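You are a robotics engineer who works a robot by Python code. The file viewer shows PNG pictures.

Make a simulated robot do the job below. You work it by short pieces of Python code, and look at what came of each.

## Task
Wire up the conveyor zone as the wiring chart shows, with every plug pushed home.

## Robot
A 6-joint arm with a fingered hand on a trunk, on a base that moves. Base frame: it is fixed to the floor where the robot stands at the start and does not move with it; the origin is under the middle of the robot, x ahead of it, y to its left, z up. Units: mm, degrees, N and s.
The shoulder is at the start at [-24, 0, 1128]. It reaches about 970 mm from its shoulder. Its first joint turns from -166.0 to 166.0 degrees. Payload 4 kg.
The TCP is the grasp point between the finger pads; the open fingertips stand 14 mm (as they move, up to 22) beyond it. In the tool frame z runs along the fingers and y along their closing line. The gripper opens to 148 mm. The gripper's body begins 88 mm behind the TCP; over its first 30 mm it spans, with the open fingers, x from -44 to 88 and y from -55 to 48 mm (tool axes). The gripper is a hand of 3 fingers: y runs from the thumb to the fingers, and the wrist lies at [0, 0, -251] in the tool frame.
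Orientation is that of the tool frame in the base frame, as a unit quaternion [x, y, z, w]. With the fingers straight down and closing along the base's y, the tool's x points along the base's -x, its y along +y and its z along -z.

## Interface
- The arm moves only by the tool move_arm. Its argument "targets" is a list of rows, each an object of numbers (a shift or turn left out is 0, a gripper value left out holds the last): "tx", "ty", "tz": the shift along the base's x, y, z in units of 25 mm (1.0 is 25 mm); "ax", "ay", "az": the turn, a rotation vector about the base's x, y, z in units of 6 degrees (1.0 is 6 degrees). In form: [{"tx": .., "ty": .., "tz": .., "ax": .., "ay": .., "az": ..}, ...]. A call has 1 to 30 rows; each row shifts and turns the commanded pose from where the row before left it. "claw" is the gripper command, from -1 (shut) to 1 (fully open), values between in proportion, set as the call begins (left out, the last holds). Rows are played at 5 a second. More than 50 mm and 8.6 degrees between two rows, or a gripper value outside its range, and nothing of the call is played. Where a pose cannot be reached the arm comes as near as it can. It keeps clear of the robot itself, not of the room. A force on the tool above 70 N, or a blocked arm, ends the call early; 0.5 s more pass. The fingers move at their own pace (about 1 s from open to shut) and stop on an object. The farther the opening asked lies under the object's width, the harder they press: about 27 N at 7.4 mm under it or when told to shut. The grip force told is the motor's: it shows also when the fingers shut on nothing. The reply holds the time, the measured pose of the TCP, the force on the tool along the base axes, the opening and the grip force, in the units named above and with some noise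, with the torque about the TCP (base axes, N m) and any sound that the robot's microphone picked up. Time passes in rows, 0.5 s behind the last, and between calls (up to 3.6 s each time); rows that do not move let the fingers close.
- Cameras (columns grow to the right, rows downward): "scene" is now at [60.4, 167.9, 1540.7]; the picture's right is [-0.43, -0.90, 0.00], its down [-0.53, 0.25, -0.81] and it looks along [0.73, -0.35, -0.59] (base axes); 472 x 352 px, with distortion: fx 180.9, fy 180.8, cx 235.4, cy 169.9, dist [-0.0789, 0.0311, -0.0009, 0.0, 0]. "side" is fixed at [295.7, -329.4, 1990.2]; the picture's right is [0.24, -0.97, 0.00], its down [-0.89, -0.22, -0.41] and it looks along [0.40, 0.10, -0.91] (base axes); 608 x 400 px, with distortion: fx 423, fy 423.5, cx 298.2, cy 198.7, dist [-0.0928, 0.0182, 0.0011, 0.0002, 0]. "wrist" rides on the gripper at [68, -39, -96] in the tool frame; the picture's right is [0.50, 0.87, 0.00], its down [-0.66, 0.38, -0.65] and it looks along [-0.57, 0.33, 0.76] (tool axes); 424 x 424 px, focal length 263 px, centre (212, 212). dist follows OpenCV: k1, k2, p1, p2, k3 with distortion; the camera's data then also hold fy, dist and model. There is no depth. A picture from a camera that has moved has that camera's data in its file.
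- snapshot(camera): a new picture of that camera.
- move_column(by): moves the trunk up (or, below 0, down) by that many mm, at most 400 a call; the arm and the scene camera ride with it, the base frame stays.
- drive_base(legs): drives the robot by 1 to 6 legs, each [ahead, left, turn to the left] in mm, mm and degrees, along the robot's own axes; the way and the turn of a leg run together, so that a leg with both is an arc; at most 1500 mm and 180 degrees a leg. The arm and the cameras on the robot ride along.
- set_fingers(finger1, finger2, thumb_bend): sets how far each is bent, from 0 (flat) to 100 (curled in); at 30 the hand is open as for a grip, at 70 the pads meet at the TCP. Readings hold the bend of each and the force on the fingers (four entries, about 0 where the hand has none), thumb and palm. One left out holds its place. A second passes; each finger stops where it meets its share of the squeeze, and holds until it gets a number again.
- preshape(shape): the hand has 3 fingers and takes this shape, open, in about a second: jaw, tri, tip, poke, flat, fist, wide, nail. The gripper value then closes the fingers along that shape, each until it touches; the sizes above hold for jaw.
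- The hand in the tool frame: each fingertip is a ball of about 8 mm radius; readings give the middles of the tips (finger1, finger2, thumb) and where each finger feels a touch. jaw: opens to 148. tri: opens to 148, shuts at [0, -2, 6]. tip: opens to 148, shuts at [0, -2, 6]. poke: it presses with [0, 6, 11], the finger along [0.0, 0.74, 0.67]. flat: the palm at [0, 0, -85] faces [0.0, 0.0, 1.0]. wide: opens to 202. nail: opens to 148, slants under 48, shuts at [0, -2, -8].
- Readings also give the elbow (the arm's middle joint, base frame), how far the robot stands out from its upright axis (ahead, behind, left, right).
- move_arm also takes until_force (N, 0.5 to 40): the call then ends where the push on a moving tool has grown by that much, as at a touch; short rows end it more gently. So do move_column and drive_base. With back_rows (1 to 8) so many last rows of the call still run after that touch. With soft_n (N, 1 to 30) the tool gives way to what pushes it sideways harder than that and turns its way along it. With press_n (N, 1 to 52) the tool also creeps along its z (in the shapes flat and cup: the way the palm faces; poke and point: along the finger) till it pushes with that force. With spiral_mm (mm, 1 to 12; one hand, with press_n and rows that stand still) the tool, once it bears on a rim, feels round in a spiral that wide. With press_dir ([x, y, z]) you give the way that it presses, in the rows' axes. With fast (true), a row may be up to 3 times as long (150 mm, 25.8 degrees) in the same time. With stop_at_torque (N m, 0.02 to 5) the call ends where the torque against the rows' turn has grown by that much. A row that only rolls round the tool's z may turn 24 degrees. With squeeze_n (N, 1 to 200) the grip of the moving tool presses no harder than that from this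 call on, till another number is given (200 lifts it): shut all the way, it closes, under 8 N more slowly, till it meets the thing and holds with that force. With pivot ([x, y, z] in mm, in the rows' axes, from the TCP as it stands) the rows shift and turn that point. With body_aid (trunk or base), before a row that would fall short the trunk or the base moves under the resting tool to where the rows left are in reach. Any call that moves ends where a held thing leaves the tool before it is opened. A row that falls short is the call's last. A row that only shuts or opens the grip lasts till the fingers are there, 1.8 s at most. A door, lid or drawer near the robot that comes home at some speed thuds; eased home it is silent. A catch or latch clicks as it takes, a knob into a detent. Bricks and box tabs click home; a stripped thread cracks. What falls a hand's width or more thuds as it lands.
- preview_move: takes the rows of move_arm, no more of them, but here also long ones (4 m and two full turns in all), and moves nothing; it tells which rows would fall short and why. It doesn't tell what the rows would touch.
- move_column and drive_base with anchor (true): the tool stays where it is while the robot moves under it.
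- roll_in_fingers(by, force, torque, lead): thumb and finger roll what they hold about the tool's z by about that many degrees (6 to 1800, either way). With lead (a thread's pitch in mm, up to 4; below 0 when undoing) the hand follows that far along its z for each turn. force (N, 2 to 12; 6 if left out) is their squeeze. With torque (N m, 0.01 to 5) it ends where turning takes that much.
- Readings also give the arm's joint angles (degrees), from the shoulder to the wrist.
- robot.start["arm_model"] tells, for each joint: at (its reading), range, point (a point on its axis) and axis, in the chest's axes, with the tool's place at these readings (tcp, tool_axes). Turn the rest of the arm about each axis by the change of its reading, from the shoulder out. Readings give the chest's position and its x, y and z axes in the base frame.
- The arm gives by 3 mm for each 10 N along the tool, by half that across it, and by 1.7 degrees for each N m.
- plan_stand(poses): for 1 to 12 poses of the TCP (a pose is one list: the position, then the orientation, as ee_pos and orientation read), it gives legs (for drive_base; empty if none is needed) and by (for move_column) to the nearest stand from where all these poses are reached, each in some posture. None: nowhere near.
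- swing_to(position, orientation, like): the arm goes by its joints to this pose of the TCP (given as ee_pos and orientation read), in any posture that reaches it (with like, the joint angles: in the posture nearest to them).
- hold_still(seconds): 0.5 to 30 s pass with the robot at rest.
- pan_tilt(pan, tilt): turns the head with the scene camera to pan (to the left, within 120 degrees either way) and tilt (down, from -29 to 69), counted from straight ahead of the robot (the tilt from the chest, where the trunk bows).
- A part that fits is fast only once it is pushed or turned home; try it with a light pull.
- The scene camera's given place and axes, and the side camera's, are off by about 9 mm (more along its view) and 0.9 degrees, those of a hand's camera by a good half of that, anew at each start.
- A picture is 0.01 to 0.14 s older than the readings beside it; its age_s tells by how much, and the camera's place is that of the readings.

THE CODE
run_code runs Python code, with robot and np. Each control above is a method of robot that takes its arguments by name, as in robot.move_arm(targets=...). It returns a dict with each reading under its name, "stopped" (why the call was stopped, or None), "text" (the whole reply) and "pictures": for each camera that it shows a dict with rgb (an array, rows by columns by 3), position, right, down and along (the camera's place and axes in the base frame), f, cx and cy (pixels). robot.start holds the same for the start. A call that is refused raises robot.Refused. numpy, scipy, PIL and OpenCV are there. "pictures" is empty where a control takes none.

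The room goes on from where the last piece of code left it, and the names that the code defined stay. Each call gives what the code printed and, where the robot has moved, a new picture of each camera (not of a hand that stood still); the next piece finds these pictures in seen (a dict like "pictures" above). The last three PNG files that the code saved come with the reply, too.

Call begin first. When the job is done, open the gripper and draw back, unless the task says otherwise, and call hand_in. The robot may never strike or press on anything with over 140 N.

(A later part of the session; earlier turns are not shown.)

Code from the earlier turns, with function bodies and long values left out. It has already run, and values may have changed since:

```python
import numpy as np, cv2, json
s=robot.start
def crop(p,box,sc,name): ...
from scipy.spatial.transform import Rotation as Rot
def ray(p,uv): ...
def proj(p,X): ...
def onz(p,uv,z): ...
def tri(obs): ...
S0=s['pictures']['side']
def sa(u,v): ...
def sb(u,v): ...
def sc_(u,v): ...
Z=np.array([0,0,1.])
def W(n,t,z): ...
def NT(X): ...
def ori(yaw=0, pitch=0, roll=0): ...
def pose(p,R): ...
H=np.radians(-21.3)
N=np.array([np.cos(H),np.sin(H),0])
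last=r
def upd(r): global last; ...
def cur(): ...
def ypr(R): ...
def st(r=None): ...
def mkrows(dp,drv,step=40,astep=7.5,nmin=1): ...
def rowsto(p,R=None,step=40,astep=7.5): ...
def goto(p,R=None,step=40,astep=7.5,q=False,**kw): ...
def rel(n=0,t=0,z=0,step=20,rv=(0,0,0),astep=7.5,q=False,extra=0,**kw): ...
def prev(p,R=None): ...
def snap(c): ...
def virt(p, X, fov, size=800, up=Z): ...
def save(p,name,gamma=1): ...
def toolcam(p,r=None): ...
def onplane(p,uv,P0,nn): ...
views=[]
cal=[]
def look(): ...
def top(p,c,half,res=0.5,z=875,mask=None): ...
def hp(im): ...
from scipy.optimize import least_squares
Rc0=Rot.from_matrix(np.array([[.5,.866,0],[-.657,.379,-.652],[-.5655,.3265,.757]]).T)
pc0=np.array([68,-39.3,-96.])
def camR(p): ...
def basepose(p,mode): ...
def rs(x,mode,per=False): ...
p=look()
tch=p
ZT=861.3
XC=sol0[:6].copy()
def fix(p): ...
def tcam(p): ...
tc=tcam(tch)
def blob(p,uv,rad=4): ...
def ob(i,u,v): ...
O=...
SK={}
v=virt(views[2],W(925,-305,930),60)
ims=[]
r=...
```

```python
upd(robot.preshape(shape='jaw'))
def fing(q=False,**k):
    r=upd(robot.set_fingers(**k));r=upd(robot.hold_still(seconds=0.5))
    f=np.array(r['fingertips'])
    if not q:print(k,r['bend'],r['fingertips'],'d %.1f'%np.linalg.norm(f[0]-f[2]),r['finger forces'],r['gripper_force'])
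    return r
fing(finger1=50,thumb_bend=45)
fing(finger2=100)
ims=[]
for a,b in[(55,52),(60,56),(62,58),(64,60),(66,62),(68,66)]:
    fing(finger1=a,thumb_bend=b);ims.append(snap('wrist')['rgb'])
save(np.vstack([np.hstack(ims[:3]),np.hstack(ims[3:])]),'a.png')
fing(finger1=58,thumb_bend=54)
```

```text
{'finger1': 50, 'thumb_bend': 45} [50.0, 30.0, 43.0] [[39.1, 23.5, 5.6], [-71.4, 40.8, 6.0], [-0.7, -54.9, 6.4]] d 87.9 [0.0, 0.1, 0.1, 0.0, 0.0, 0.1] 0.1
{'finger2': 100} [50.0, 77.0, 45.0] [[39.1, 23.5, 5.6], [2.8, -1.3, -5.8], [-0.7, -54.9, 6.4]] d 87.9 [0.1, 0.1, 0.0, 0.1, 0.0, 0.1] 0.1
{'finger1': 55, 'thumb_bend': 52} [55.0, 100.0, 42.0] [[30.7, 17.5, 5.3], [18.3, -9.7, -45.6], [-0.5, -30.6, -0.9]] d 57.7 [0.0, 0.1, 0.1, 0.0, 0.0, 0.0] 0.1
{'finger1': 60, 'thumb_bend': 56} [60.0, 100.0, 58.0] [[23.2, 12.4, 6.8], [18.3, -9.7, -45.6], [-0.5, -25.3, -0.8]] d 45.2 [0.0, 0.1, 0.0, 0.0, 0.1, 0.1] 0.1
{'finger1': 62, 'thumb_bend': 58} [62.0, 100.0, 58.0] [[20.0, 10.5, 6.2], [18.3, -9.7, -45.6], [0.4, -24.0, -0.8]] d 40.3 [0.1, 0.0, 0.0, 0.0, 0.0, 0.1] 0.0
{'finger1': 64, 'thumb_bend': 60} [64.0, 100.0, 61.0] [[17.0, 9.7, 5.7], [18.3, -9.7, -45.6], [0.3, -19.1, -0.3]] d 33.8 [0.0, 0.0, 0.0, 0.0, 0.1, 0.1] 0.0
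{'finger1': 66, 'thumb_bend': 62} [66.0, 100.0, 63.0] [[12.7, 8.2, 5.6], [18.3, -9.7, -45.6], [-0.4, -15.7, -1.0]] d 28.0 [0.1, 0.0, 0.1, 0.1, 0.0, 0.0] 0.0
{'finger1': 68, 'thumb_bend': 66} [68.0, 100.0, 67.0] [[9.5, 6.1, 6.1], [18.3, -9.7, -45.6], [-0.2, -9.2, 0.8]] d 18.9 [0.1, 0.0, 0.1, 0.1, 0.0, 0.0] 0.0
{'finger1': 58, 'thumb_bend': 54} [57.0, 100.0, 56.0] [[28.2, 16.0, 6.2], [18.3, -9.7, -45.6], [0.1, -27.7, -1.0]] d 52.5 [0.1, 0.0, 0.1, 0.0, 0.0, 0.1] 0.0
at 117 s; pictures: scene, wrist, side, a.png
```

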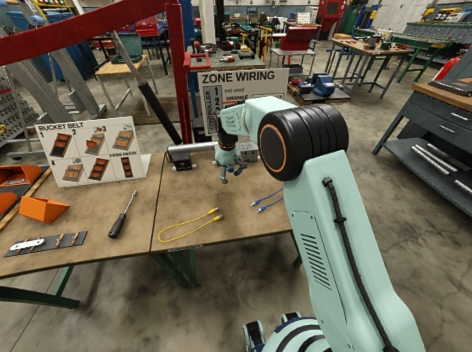

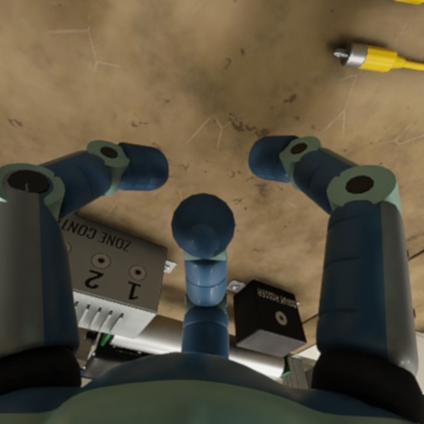

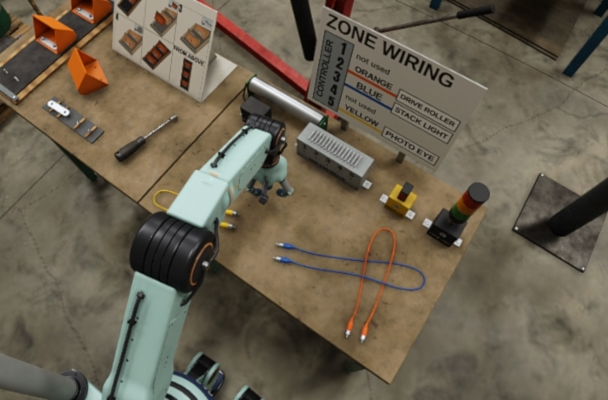

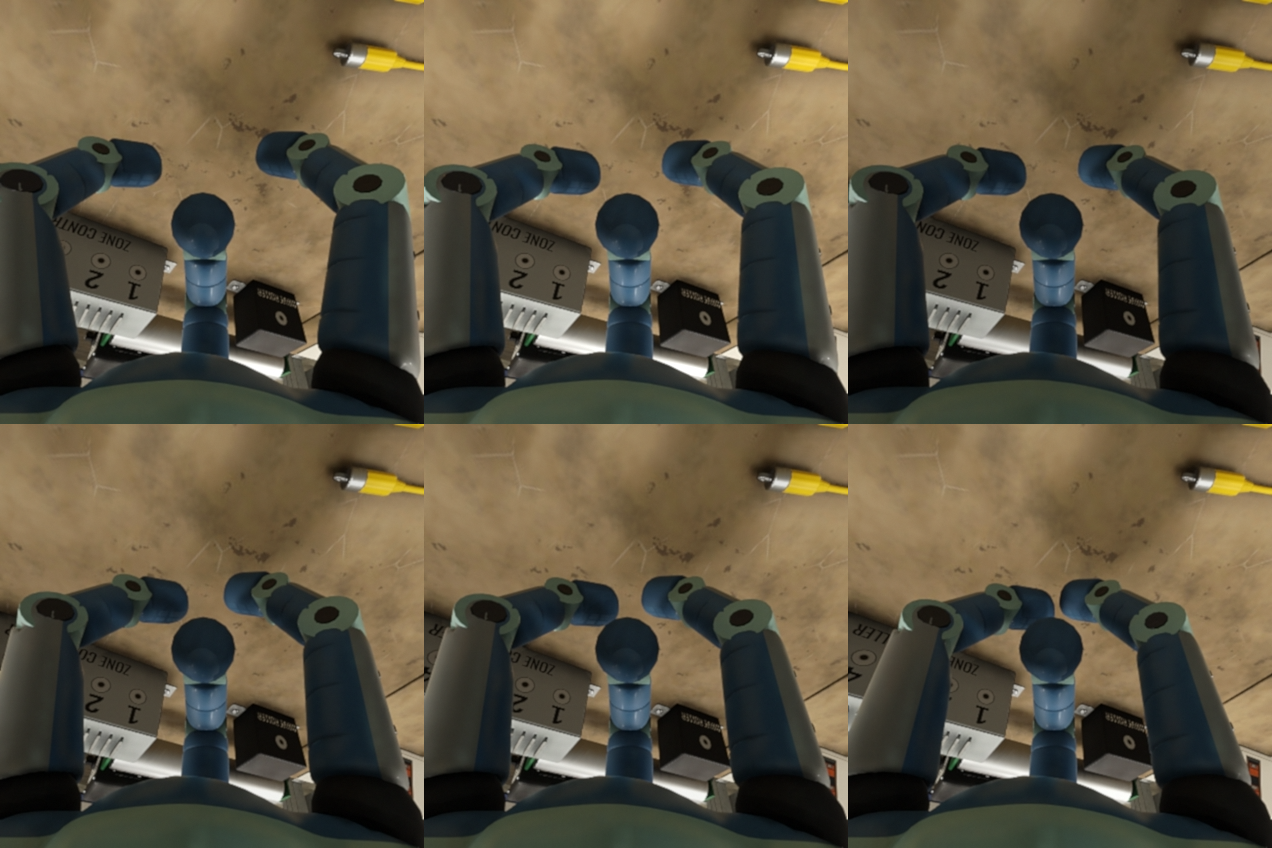

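```python
SK['stack']=W(935.3,-314.5,910.5)
def tp(c,half,res,u,v,z): return W(c[0]+half-v*res,c[1]+half-u*res,z)
ZP=ZT+7.5
kp=[(SK['drive'],sa(122,470)),(SK['eye'],sa(707,826)),(SK['stack'],sa(892,938)),(SK['1'],sa(337,604)),(SK['5'],sa(524,716)),
(tp((590,-245),60,.15,355,464,ZP),sc_(831,654)),(tp((590,-245),60,.15,608,385,ZP),sc_(891,673))]
def adj(p,x):
    q=dict(p);R=camR(p);q['position']=p['position']+R.apply(x[:3]);q['right'],q['down'],q['along']=(R*Rot.from_rotvec(x[3:],degrees=True)).as_matrix().T;return q
o=least_squares(lambda x:np.r_[np.ravel([proj(adj(S0,x),X)-uv for X,uv in kp])/.4,x[:3]/7,x[3:]/.7],np.zeros(6));XS=o.x;print(XS,o.fun)
def side(): return adj(snap('side'),XS)
def grid(im,c,half,res,stp=100):
    im=im.copy()
    for n in np.arange(np.ceil((c[0]-half)/stp)*stp,c[0]+half,stp):
        v=int((c[0]+half-n)/res);cv2.line(im,(0,v),(12,v),(255,255,255),1);cv2.putText(im,str(int(n)),(14,v+4),0,.4,(255,255,255),1)
    for t in np.arange(np.ceil((c[1]-half)/stp)*stp,c[1]+half,stp):
        u=int((c[1]+half-t)/res);cv2.line(im,(u,im.shape[0]-12),(u,im.shape[0]),(255,255,255),1);cv2.putText(im,str(int(t)),(u-14,im.shape[0]-16),0,.4,(255,255,255),1)
    return im
def smap(p=None,name='m.png'):
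    p=p or side();c=(600,30);im=top(p,c,480,0.8,z=ZP)[:760];save(grid(im,c,480,0.8),name)
smap(adj(S0,XS))
SS=adj(S0,XS)
for k,a,b in[('b1',(543,296),(612,308)),('b2',(531,350),(600,362)),('y1',(400,179),(332,165)),('y2',(385,232),(317,215)),('o1',(827,672),(845,602)),('o2',(888,692),(904,620))]:
    A=NT(onz(SS,sc_(*a),ZP));B=NT(onz(SS,sc_(*b),ZP));print(k,A,B,np.degrees(np.arctan2(A[1]-B[1],A[0]-B[0])))
GM=np.array([7.5,-4.3,2.5]);GL=np.array([15,26.5,6.2]);GL/=np.linalg.norm(GL)
F0=np.array([GL[1],-GL[0],0]);F0/=np.linalg.norm(F0);D0=np.cross(F0,GL)
def gframe(th=30):
    c,s_=np.cos(np.radians(th)),np.sin(np.radians(th));return Rot.from_matrix(np.array([F0*c+D0*s_,GL,D0*c-F0*s_]).T)
def wframe(hd,up=0,roll=0):
    # forward,right,down ; up: tip raised ; roll>0: the hand leans to the right
    return Rot.from_euler('z',H+np.radians(hd))*Rot.from_euler('x',180,degrees=True)*Rot.from_euler('y',up,degrees=True)*Rot.from_euler('x',roll,degrees=True)
def gpose(P,hd,th=30,up=0,roll=0):
    R=wframe(hd,up,roll)*gframe(th).inv();return P-R.apply(GM),R
def gnow():
    p,R=cur();return NT(p+R.apply(GM))
prev(*gpose(W(675,25,930),110))
```

```text
[ 4.9 -0.8 13.5 -0.   0.5  0.1] [-0.6  1.  -0.1  0.1  0.6  2.   0.3 -0.8 -0.6 -0.4  0.1 -0.9  0.4 -1.   0.7 -0.1  1.9 -0.   0.7  0.1]
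b1 [667.9  51.1 868.8] [688.    7.4 868.8] 114.68950040495118
b2 [632.3  35.3 868.8] [652.2  -7.9 868.8] 114.82378643757836
y1 [679.8 184.8 868.8] [660.5 231.1 868.8] -67.30964946840174
y2 [642.4 168.9 868.8] [624.9 215.9 868.8] -69.5648873917385
o1 [ 568.8 -242.5  868.8] [ 612.1 -228.7  868.8] -162.27074503456555
o2 [ 580.3 -281.   868.8] [ 624.  -266.   868.8] -161.09803316796388
every row is in reach
fingertips at the last pose, as now bent (base frame): [[667.0, -217.0, 934.0], [629.0, -236.0, 976.0], [614.0, -217.0, 930.0]]
at 117 s; pictures: scene, wrist, side, m.png
```

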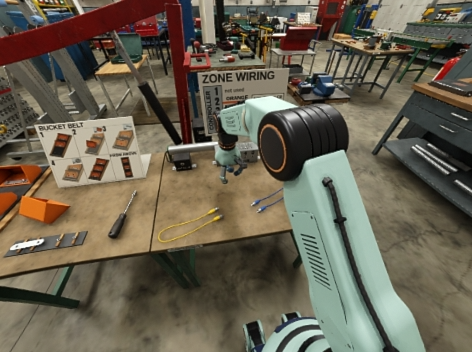

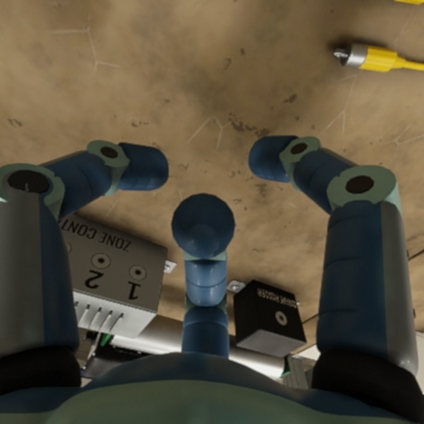

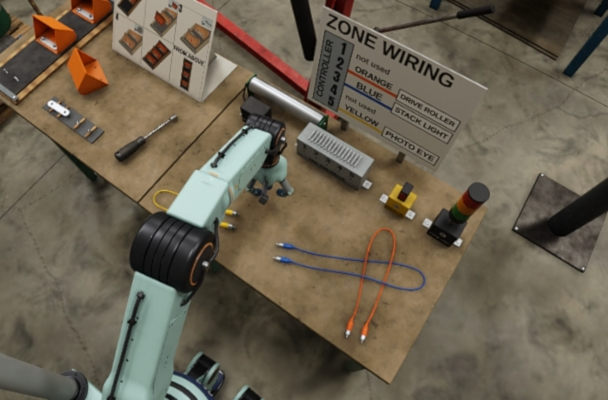

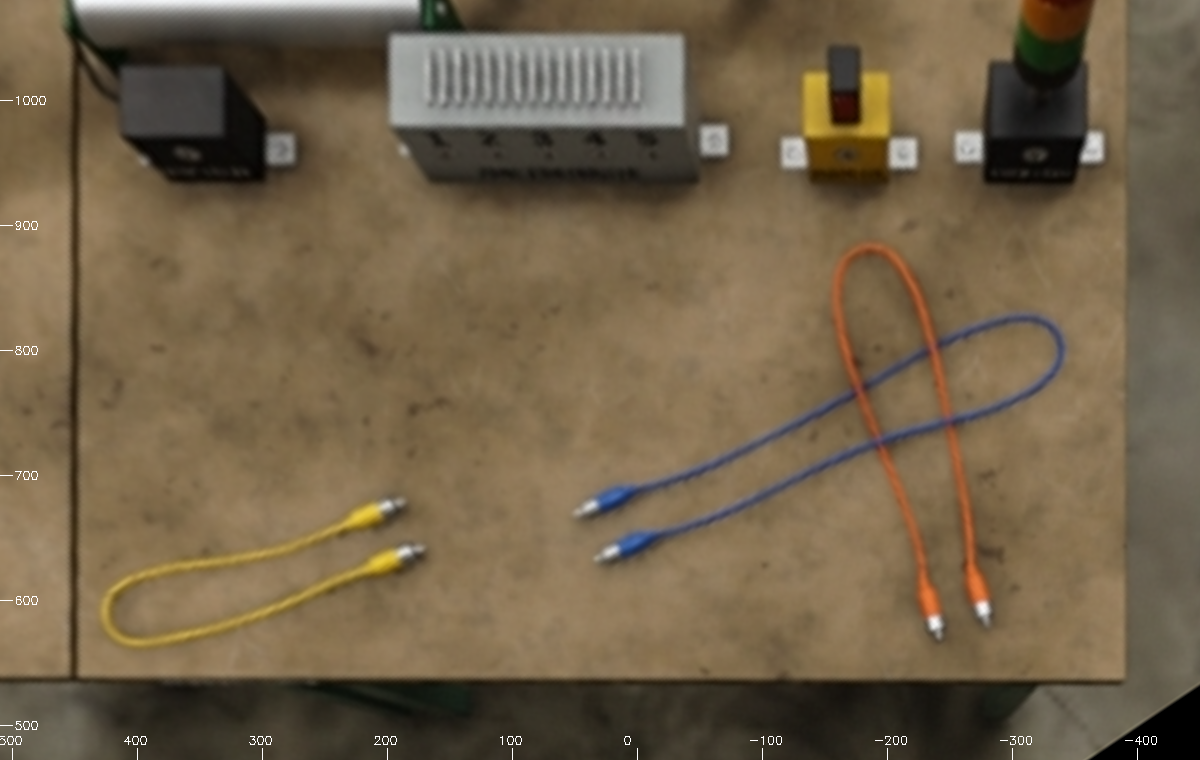

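```python
def hdv(hd): return W(np.cos(np.radians(hd)),np.sin(np.radians(hd)),0)
def ggo(P,hd,th=30,up=0,roll=0,**k):
    r=goto(*gpose(P,hd,th,up,roll),q=True,**k)
    return r
def gst():
    p,R=cur();e=(wframe(0).inv()*R*gframe(TH)).as_euler('ZYX',degrees=True)
    print('grip',gnow(),'hd,up,roll',e*[-1,1,1],'F',NT(np.array(last['contact_force'])),'Tq',np.round(NT(np.array(last['torque']))*1000),'J',last['joint angles'],last['stopped'])
TH=30
def plugdraw(im,pf,tip,ax,side_,col=(0,255,0)):
    # outline of the plug model; pf maps points to pixels
    prof=[(0,2.4),(10,2.4),(10,7.5),(21.5,7.5),(44,7.5),(44,5),(53,3)]
    for sg in(1,-1):
        cv2.polylines(im,[np.int32(np.round(pf(np.array([tip-ax*a+side_*b*sg for a,b in prof]))*16))],False,col,1,cv2.LINE_AA,4)
    for a,b in((0,2.4),(10,7.5),(21.5,7.5),(44,7.5)):
        cv2.polylines(im,[np.int32(np.round(pf(np.array([tip-ax*a+side_*b,tip-ax*a-side_*b]))*16))],False,col,1,cv2.LINE_AA,4)
def aligned(p,tip,hd,res=0.12,L=(20,70),Wd=45,draw=True):
    # picture in the plug's level plane, tip up; returns the picture and a pixel->point map
    f=hdv(hd);rt=np.cross(f,Z)
    u,v=np.meshgrid(np.arange(-Wd,Wd,res),np.arange(-L[0],L[1],res))
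    P=tip+u[...,None]*rt-v[...,None]*f
    m=proj(p,P.reshape(-1,3)).reshape(*u.shape,2).astype(np.float32)
    im=cv2.remap(p['rgb'],m[...,0],m[...,1],cv2.INTER_CUBIC)
    im=(255*(im/255.)**.75).astype(np.uint8)
    if draw:plugdraw(im,lambda X:np.c_[((X-tip)@rt+Wd)/res,(-(X-tip)@f+L[0])/res],tip,f,rt)
    return im,lambda a,b:tip+(a*res-Wd)*rt-(b*res-L[0])*f
tip=W(667.9,51.1,ZP);hd=114.7
ggo(W(700,60,960),hd);ggo(tip-hdv(hd)*26+Z*35,hd);fing(finger1=62,thumb_bend=58);gst()
p=fix(look());im,mp=aligned(p,tip,hd);save(im,'a.png')
```

```text
{'finger1': 62, 'thumb_bend': 58} [62.0, 100.0, 58.0] [[19.8, 11.3, 6.1], [18.3, -9.7, -45.6], [0.1, -23.3, -1.0]] d 40.4 [0.1, 0.0, 0.0, 0.1, 0.0, 0.0] 0.0
grip [677.9  29.6 903.9] hd,up,roll [114.8   0.2  -0.1] F [-0.2 -0.3 -0.3] Tq [ 20. -24.   0.] J [12.6, 38.3, 0.0, 96.3, 41.0, 55.1, -33.6] None
at 123 s; pictures: scene, wrist, side, a.png
```

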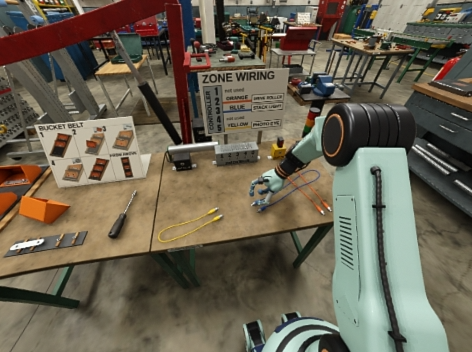

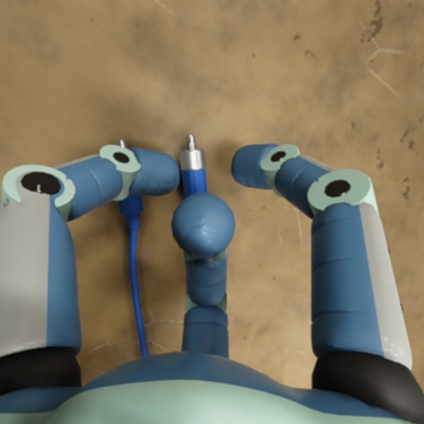

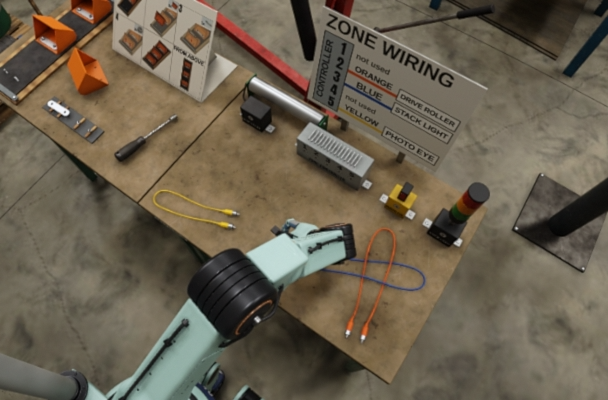

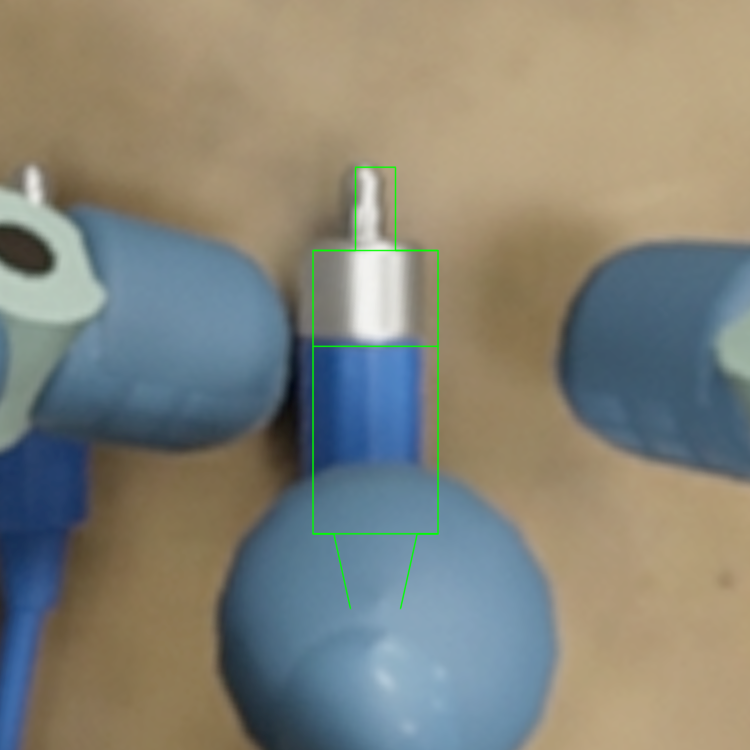

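```python
def settle(t=0.5): return upd(robot.hold_still(seconds=t))
def gfine(P,hd,th=None,up=0,roll=0,tol=0.35,it=3,**k):
    th=TH if th is None else th
    p,R=gpose(P,hd,th,up,roll)
    for i in range(it):
        r=goto(p,R,q=True,**k)
        if r['stopped']:return r
        settle()
        if np.linalg.norm(cur()[0]-p)<tol:break
    return r
tip=mp(364,165);hd=113.8
G=tip-hdv(hd)*26
gfine(G+Z*12,hd);gst()
p=fix(look());im,mp=aligned(p,tip,hd);save(im,'a.png')
r=rel(z=-14,step=1,until_force=2);settle();gst();print(last['finger forces'],last['fingertips'])
p=fix(look());im,mp=aligned(p,tip,hd);save(im,'b.png')
```

```text
grip [677.6  27.4 881.9] hd,up,roll [114.    0.1  -0.2] F [-0.7 -0.4  0.3] Tq [-37.  39.  10.] J [12.8, 40.6, 0.0, 96.4, 42.5, 53.1, -35.2] None
t 130.2 ntz [682.   19.7 869.2] ypr [-97.  -31.7  -5.4] F [ 0.4  0.7 -1. ] Tq [-22.   2.   0.] w 24.9 gf 0.1 stop stopped in row 13: the force on the tool changed by as much as was asked; the commanded pose now lies on the row's line, as far along as the tool got {}
grip [678.9  27.7 871.6] hd,up,roll [114.    0.1  -0.2] F [-0.5  0.7 -0.1] Tq [13. -6.  0.] J [12.8, 41.9, 0.0, 96.1, 42.9, 52.4, -36.0] None
[0.0, 0.1, 0.0, 0.0, 0.0, 0.0] [[19.8, 11.3, 6.1], [18.3, -9.7, -45.6], [-0.3, -22.8, -2.6]]
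at 132 s; pictures: scene, wrist, side, a.png, b.png
```

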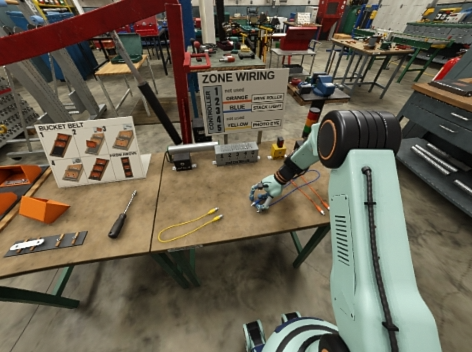

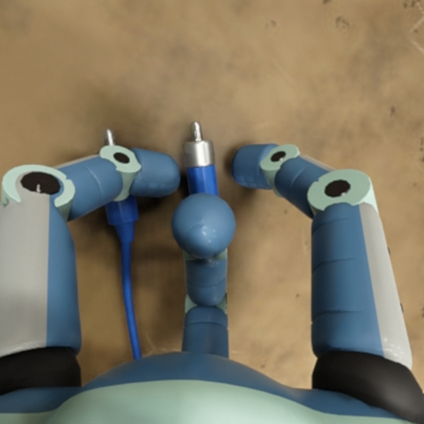

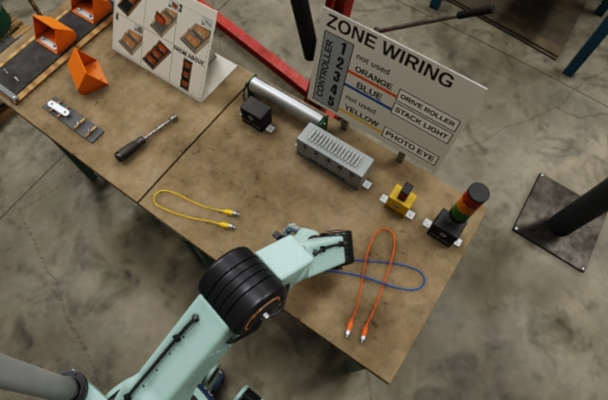

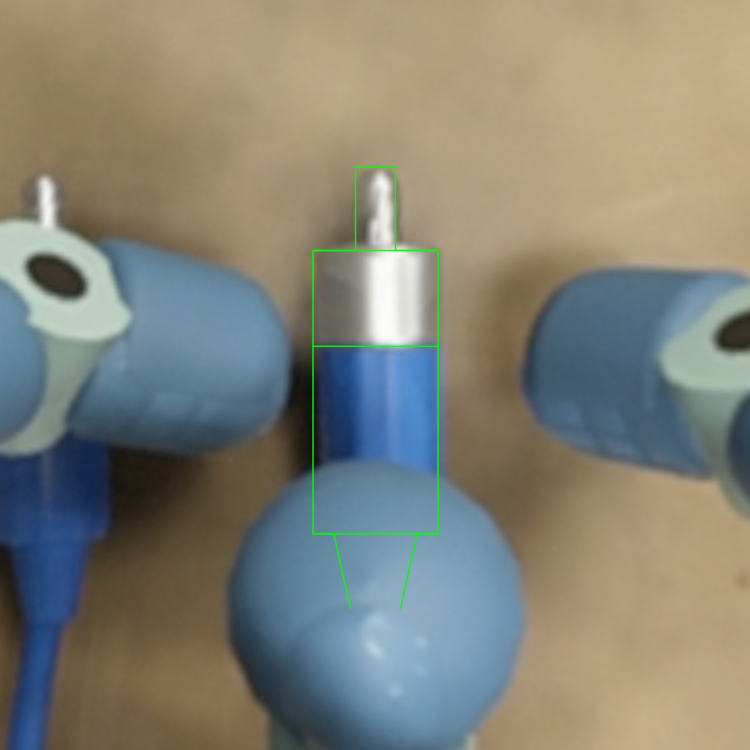

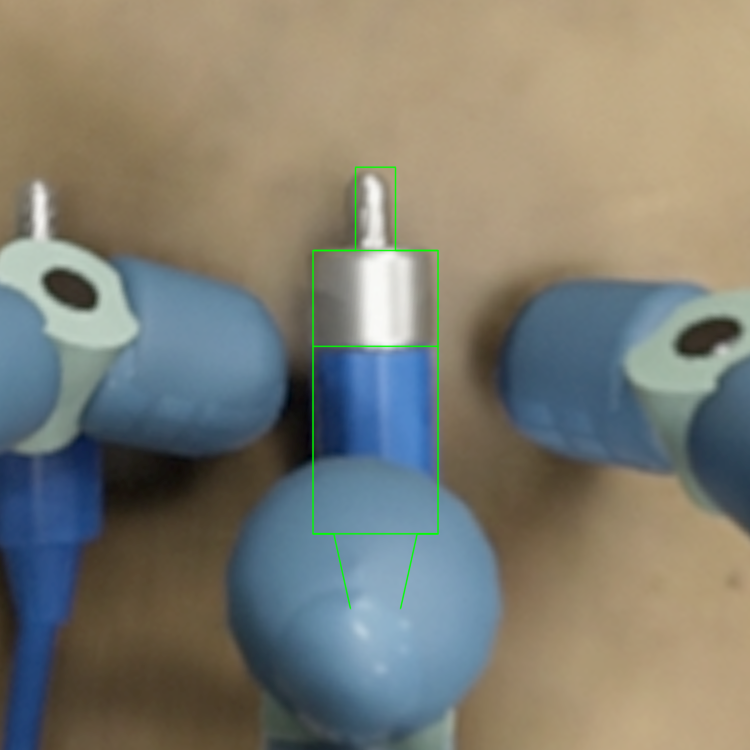

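```python
print(NT(G))
def tipsw():
    p,R=cur();return np.array([NT(p+R.apply(f)) for f in last['fingertips']])
rel(z=2,q=True)
fing(finger1=63,thumb_bend=60)
gfine(G+Z*4,hd);gst();print(tipsw())
r=rel(z=-7,step=0.5,until_force=2,q=True);settle();gst();print(last['finger forces'],last['fingertips'],tipsw())
p=fix(look());im,mp=aligned(p,tip,hd);save(im,'b.png')
```

```text
[677.1  26.9 868.8]
{'finger1': 63, 'thumb_bend': 60} [63.0, 100.0, 61.0] [[18.3, 10.3, 5.8], [18.3, -9.7, -45.6], [-0.4, -17.5, -2.1]] d 34.4 [0.0, 0.1, 0.0, 0.0, 0.0, 0.0] 0.2
grip [677.3  27.3 872.2] hd,up,roll [114.1  -0.3  -0.1] F [-0.1 -0.7 -0.2] Tq [  9.   4. -40.] J [12.8, 41.5, 0.0, 96.5, 42.7, 52.1, -36.1] None
[[693.3  36.4 873.7]
 [674.2  11.8 919.2]
 [663.1  19.8 873.3]]
t 138.6 ntz [680.9  17.7 869. ] ypr [-97.  -31.3  -5.2] F [ 0.5 -0.5 -0.3] Tq [-13.   6.  20.] w 20.1 gf 0.1 stop stopped in row 5: the force on the tool changed by as much as was asked; the commanded pose now lies on the row's line, as far along as the tool got {}
grip [677.7  25.9 871.4] hd,up,roll [114.1  -0.3  -0. ] F [0.3 1.2 0.1] Tq [  8.  35. -20.] J [12.8, 41.6, 0.0, 96.4, 42.7, 52.0, -36.1] None
[0.1, 0.0, 0.1, 0.1, 0.0, 0.0] [[18.3, 10.3, 5.8], [18.3, -9.7, -45.6], [0.2, -17.7, -2.1]] [[693.7  35.  872.8]
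 [674.8  10.4 918.4]
 [663.4  18.9 872.7]]
at 140 s; pictures: scene, wrist, side, b.png
```

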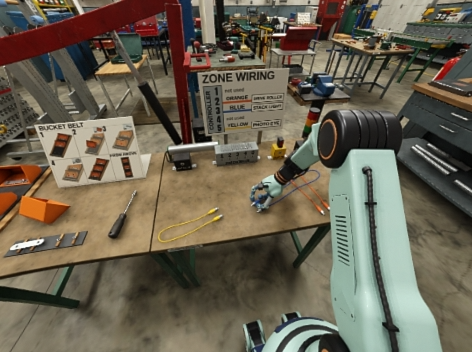

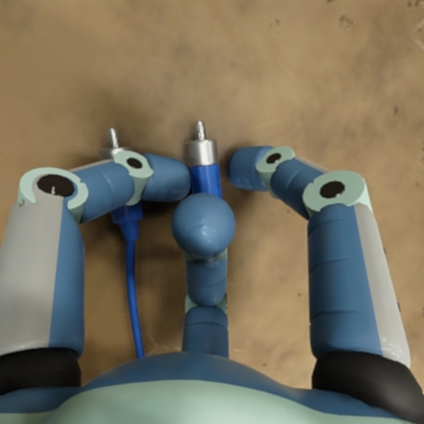

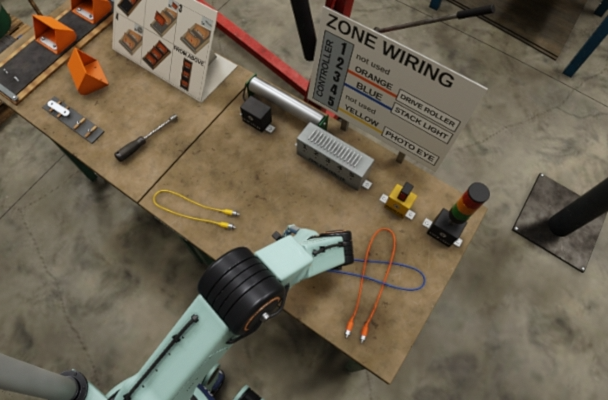

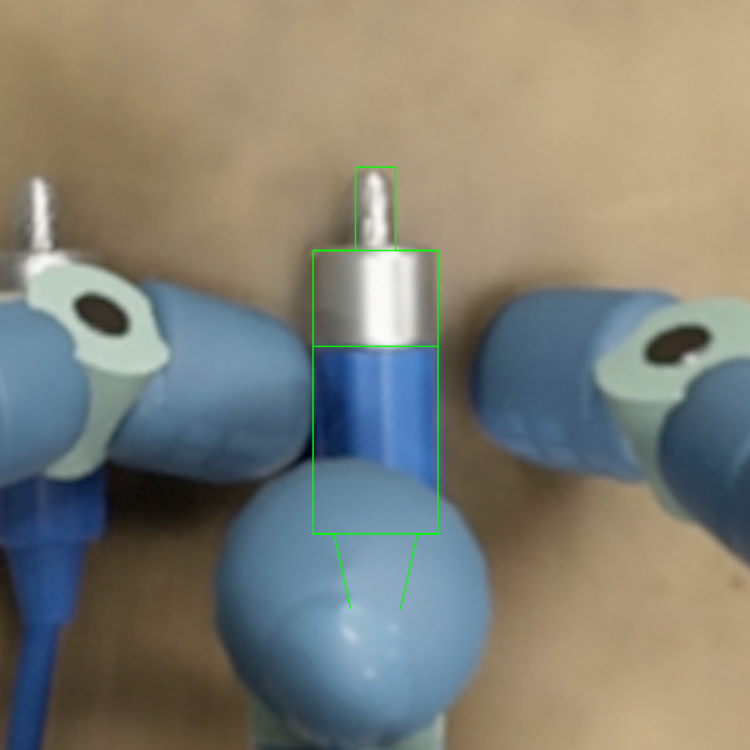

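```python
for i in range(4):
    rel(z=-1,q=True);settle(1);gst();print(last['finger forces'],tipsw()[[0,2]].ravel(),[k for k in last if k not in s])
    if last['contact_force'][2]>4:break
print(last['text'])
save(virt(snap('scene'),G,25),'a.png')
```

```text
grip [678.   27.4 869.6] hd,up,roll [114.1  -0.3  -0.2] F [-0.1 -0.5  0.3] Tq [  4.  45. -30.] J [12.7, 41.8, 0.0, 96.4, 42.9, 51.9, -36.2] None
[0.0, 0.1, 0.0, 0.0, 0.4, 0.0] [694.   36.4 871.  664.6  18.6 874. ] ['mean force', 'touch']
grip [676.2  26.9 869. ] hd,up,roll [114.1  -0.2  -0.1] F [ 0.1 -0.3  0.5] Tq [21. 30.  0.] J [12.7, 41.8, 0.0, 96.5, 42.8, 51.9, -36.2] None
[0.0, 0.1, 0.1, 0.1, 0.5, 0.0] [692.2  36.  870.4 660.1  17.6 873.7] ['mean force', 'touch']
grip [678.   28.  867.2] hd,up,roll [114.3  -0.2  -0.2] F [0.7 0.5 2.1] Tq [ 33. -30.  20.] J [12.8, 41.9, 0.0, 96.6, 43.1, 51.7, -36.5] None
[1.9, 0.0, 0.0, 0.0, 0.1, 0.1] [694.   37.1 868.7 665.4  19.  871.1] ['mean force', 'touch']
grip [677.3  26.3 868.6] hd,up,roll [114.1  -0.2  -0.4] F [1.4 0.1 3. ] Tq [ 26. -11. -40.] J [12.8, 41.9, 0.0, 96.4, 43.1, 51.8, -36.6] None
[2.9, 0.0, 0.0, 0.0, 0.6, 0.0] [693.   35.3 870.2 662.9  18.7 870.8] ['mean force', 'touch']
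time_s: 147.5
ee_pos: [640.6, -230.3, 866.4]
orientation: [0.831, 0.483, 0.211, -0.176]
contact_force: [1.4, -0.4, 3.0]
mean force: [-0.01, -0.11, 3.53]
torque: [0.02, -0.02, -0.04]
gripper_width: 19.7
gripper_force: 1.8
shape: fingers
bend: [63.0, 100.0, 61.0]
finger forces: [2.9, 0.0, 0.0, 0.0, 0.6, 0.0]
fingertips: [[18.3, 10.0, 5.7], [18.3, -9.7, -45.6], [0.1, -17.9, -3.2]]
touch: [[14.6, 14.6, 14.7], -, [-5.8, -40.9, -7.1]]
joint angles: [12.8, 41.9, 0.0, 96.4, 43.1, 51.8, -36.6]
elbow: [411.4, -222.6, 1341.6]
trunk travel left (down, up): [-277.0, 40.0]
robot x, y, heading: [172.0, -68.3, -20.7]
stands out: [557.0, 276.0, 347.0, 260.0]
chest position: [123.6, -47.1, 1130.8]
chest axes: [[0.9263, -0.3535, -0.1301], [0.3566, 0.9343, 0.0], [0.1215, -0.0464, 0.9915]]
head pan, tilt: [-9.9, 45.1]
at 148 s; pictures: scene, wrist, side, a.png
```

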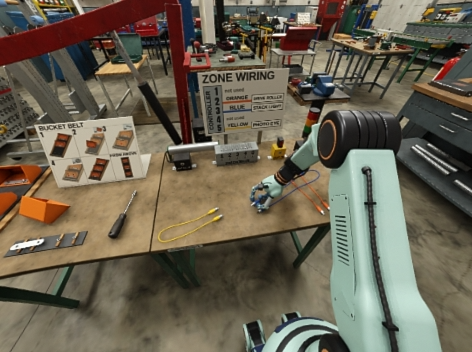

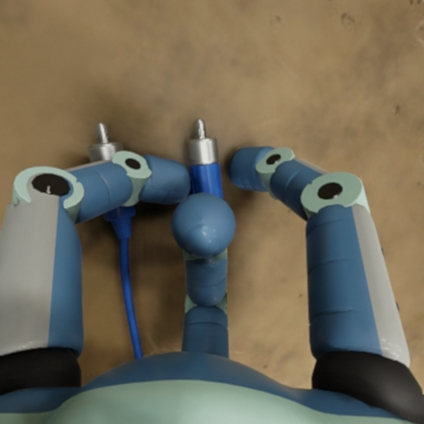

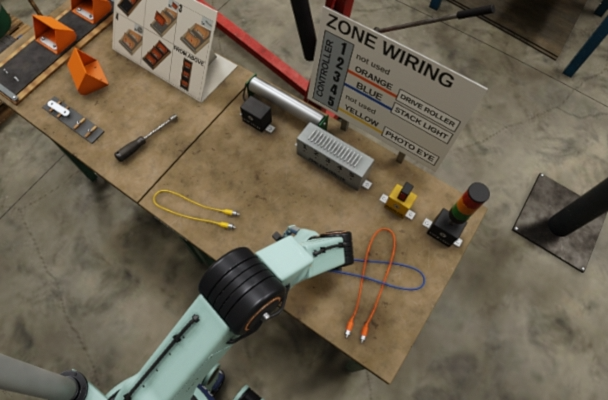

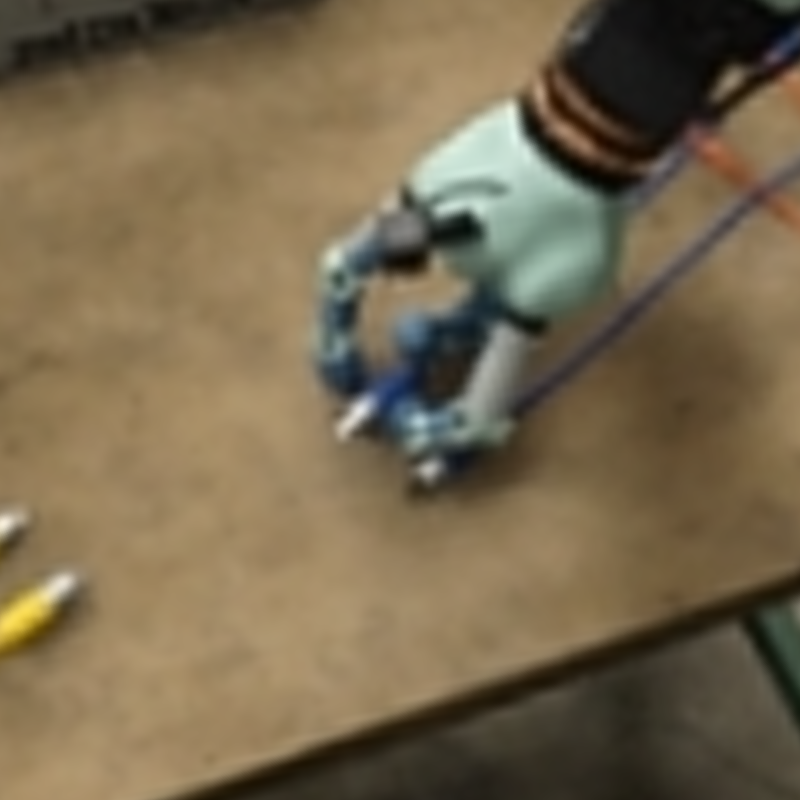

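```python
rel(z=1.0,q=True);settle()
p0=look()
r=fing(finger1=70,thumb_bend=70);gst();print(last.get('touch'),last.get('mean force'))
p1=look()
save(np.hstack([aligned(fix(p),tip,hd)[0] for p in(p0,p1)]),'a.png')
```

```text
{'finger1': 70, 'thumb_bend': 70} [61.0, 100.0, 67.0] [[21.5, 3.4, 11.2], [18.3, -9.7, -45.6], [-0.5, -10.4, 0.7]] d 28.0 [5.1, 0.1, 0.0, 0.0, 14.2, 0.0] 9.7
grip [678.6  23.9 872.7] hd,up,roll [114.1  -0.3  -0.2] F [ 2.8 -1.2 11. ] Tq [-31. 245.  20.] J [12.9, 41.7, 0.0, 96.2, 42.8, 52.3, -36.2] None
[[16.3, 1.5, 11.6], None, [-1.6, -18.6, 1.8]] [2.37, -2.48, 8.85]
at 153 s; pictures: scene, wrist, side, a.png
```

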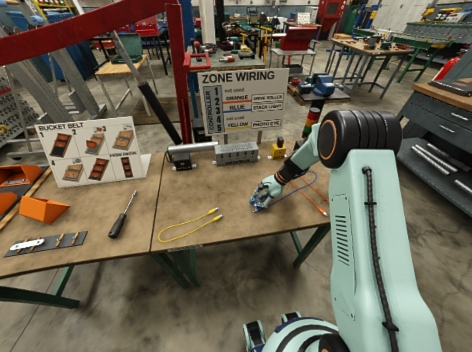

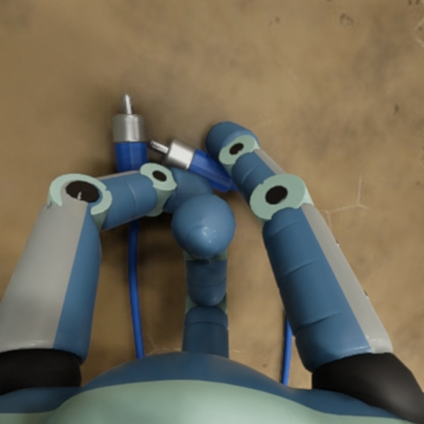

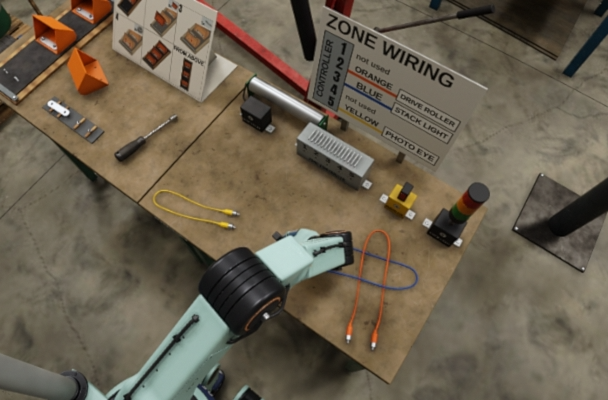

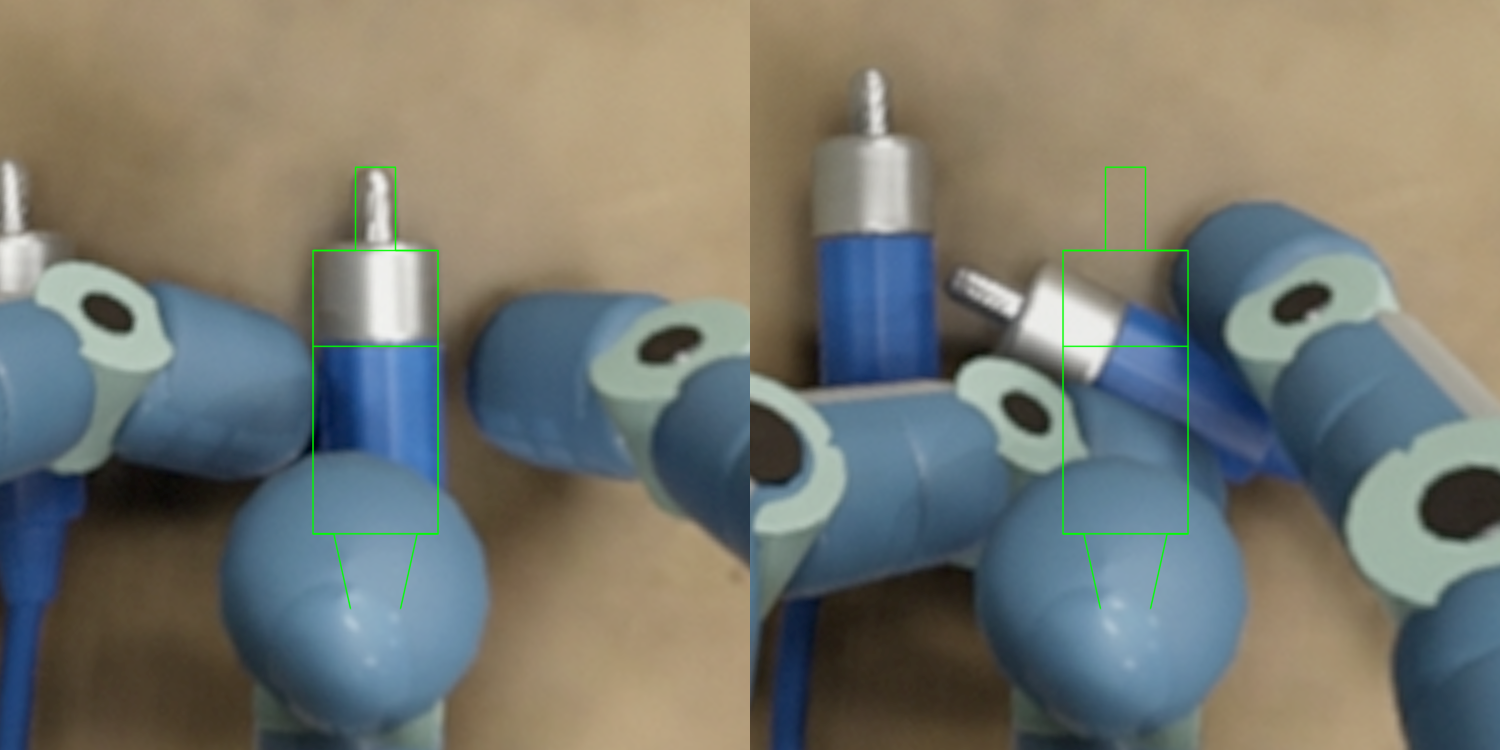

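```python
rel(z=2,q=True)
fing(finger1=58,thumb_bend=58);gst()
p=look();save(p,'a.png')
rel(z=60);fing(finger1=45,thumb_bend=40)
upd(robot.preshape(shape='jaw'))
goto(W(700,80,980),ori(-40,0))
goto(W(700,150,980),ori(0,0));settle()
smap()
```

```text
{'finger1': 58, 'thumb_bend': 58} [55.0, 100.0, 59.0] [[31.7, 9.5, 12.4], [18.0, -10.1, -45.4], [-0.5, -23.8, -1.3]] d 48.3 [0.1, 0.0, 0.1, 0.1, 0.2, 0.0] 0.1
grip [676.7  27.1 871.5] hd,up,roll [114.1  -0.2  -0.1] F [ 0.1 -0.6  0.3] Tq [17. 39.  0.] J [12.7, 41.6, 0.0, 96.5, 42.8, 52.0, -36.1] None
t 161.2 ntz [679.5  18.5 929. ] ypr [-96.9 -31.4  -5.3] F [-0.6 -0.1 -0.7] Tq [-30.  21. -30.] w 33.2 gf 0.0 stop None {}
{'finger1': 45, 'thumb_bend': 40} [45.0, 100.0, 36.0] [[47.2, 27.3, 5.2], [18.0, -10.1, -45.4], [-0.2, -52.6, 1.3]] d 93.0 [0.0, 0.0, 0.0, 0.1, 0.1, 0.1] 0.1
t 166.2 ntz [703.7  80.4 979.8] ypr [-40.1  -0.2   0.3] F [-0.1 -0.7 -0.3] Tq [ 11. -28. -40.] w 147.0 gf 0.1 stop None {}
t 167.9 ntz [696.3 148.1 979.1] ypr [ 0.3 -0.1 -0.2] F [-0.6  0.1  0.3] Tq [-28. -11.   0.] w 147.0 gf 0.0 stop None {}
at 168 s; pictures: scene, wrist, side, a.png, m.png
```

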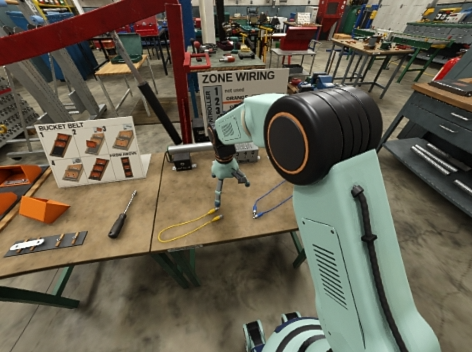

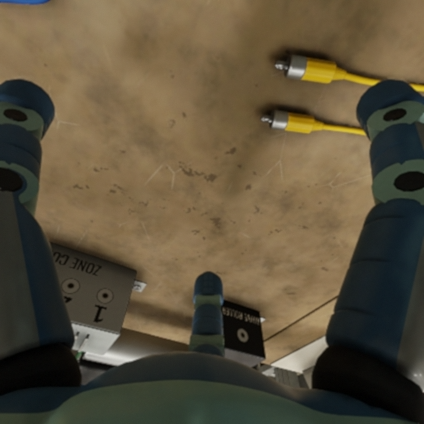

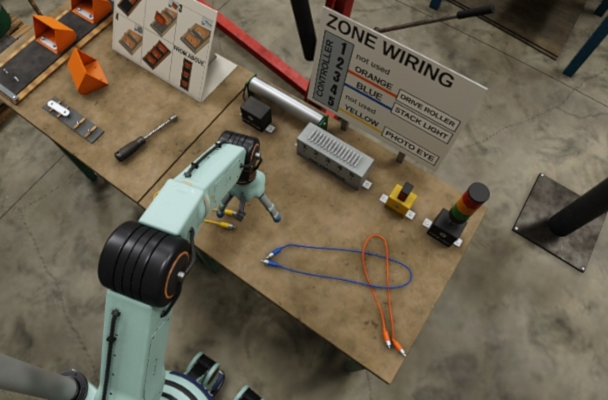

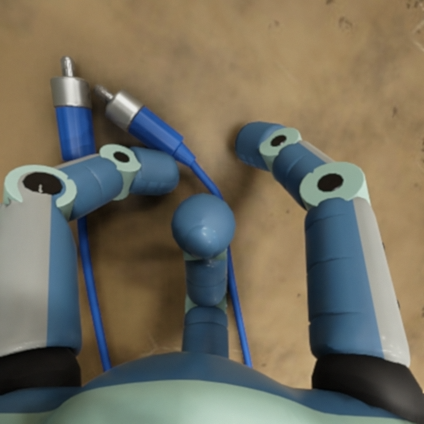

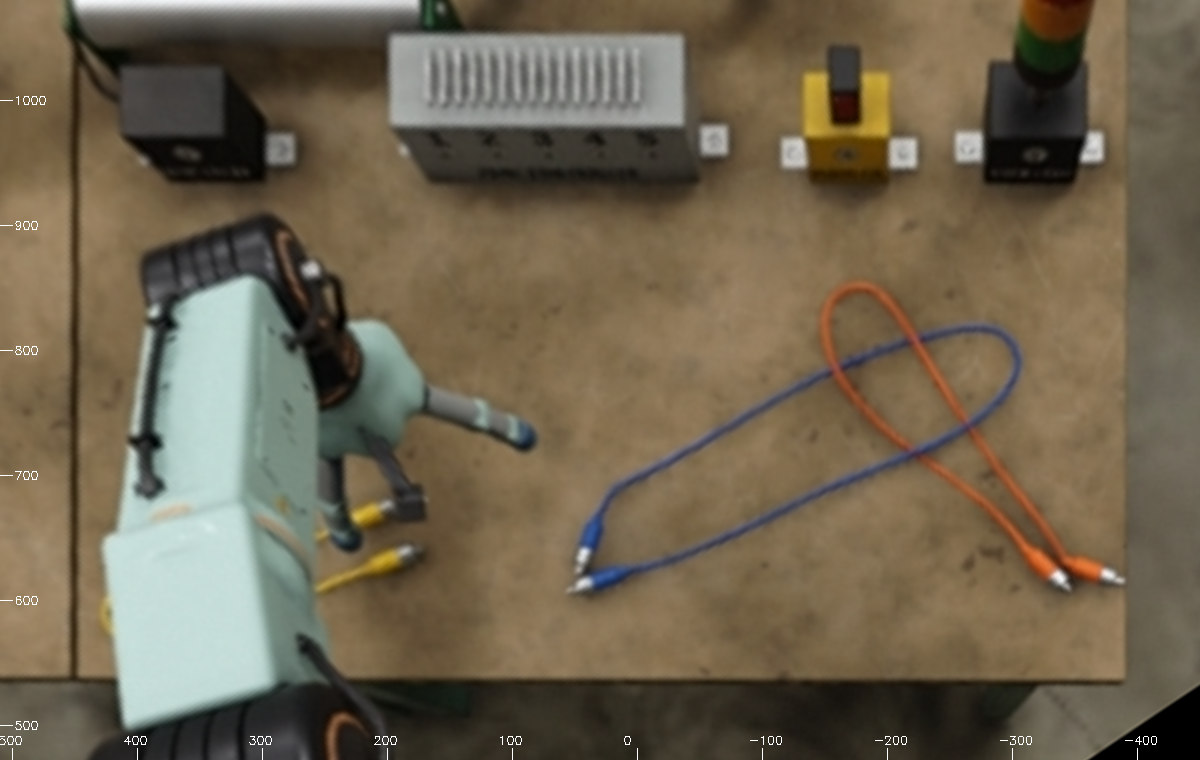

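```python
a=adj(seen['side'],XS);b=side()
goto(W(610,-300,960),ori(0,0),step=50)
c=side();p=fix(snap('wrist'))
save(np.hstack([grid(top(x,(700,-250),200,0.8,z=ZP),(700,-250),200,.8,50) for x in(a,b,c)]),'a.png')
save(grid(top(p,(640,-330),100,0.25,z=ZP),(640,-330),100,.25,20),'b.png')
```

```text
t 170.8 ntz [ 611.5 -297.8  960. ] ypr [-0.3  0.   0.4] F [-0.1  0.4 -0.4] Tq [-21. -30.  20.] w 147.0 gf 0.0 stop None {}
at 171 s; pictures: scene, wrist, side, a.png, b.png
```

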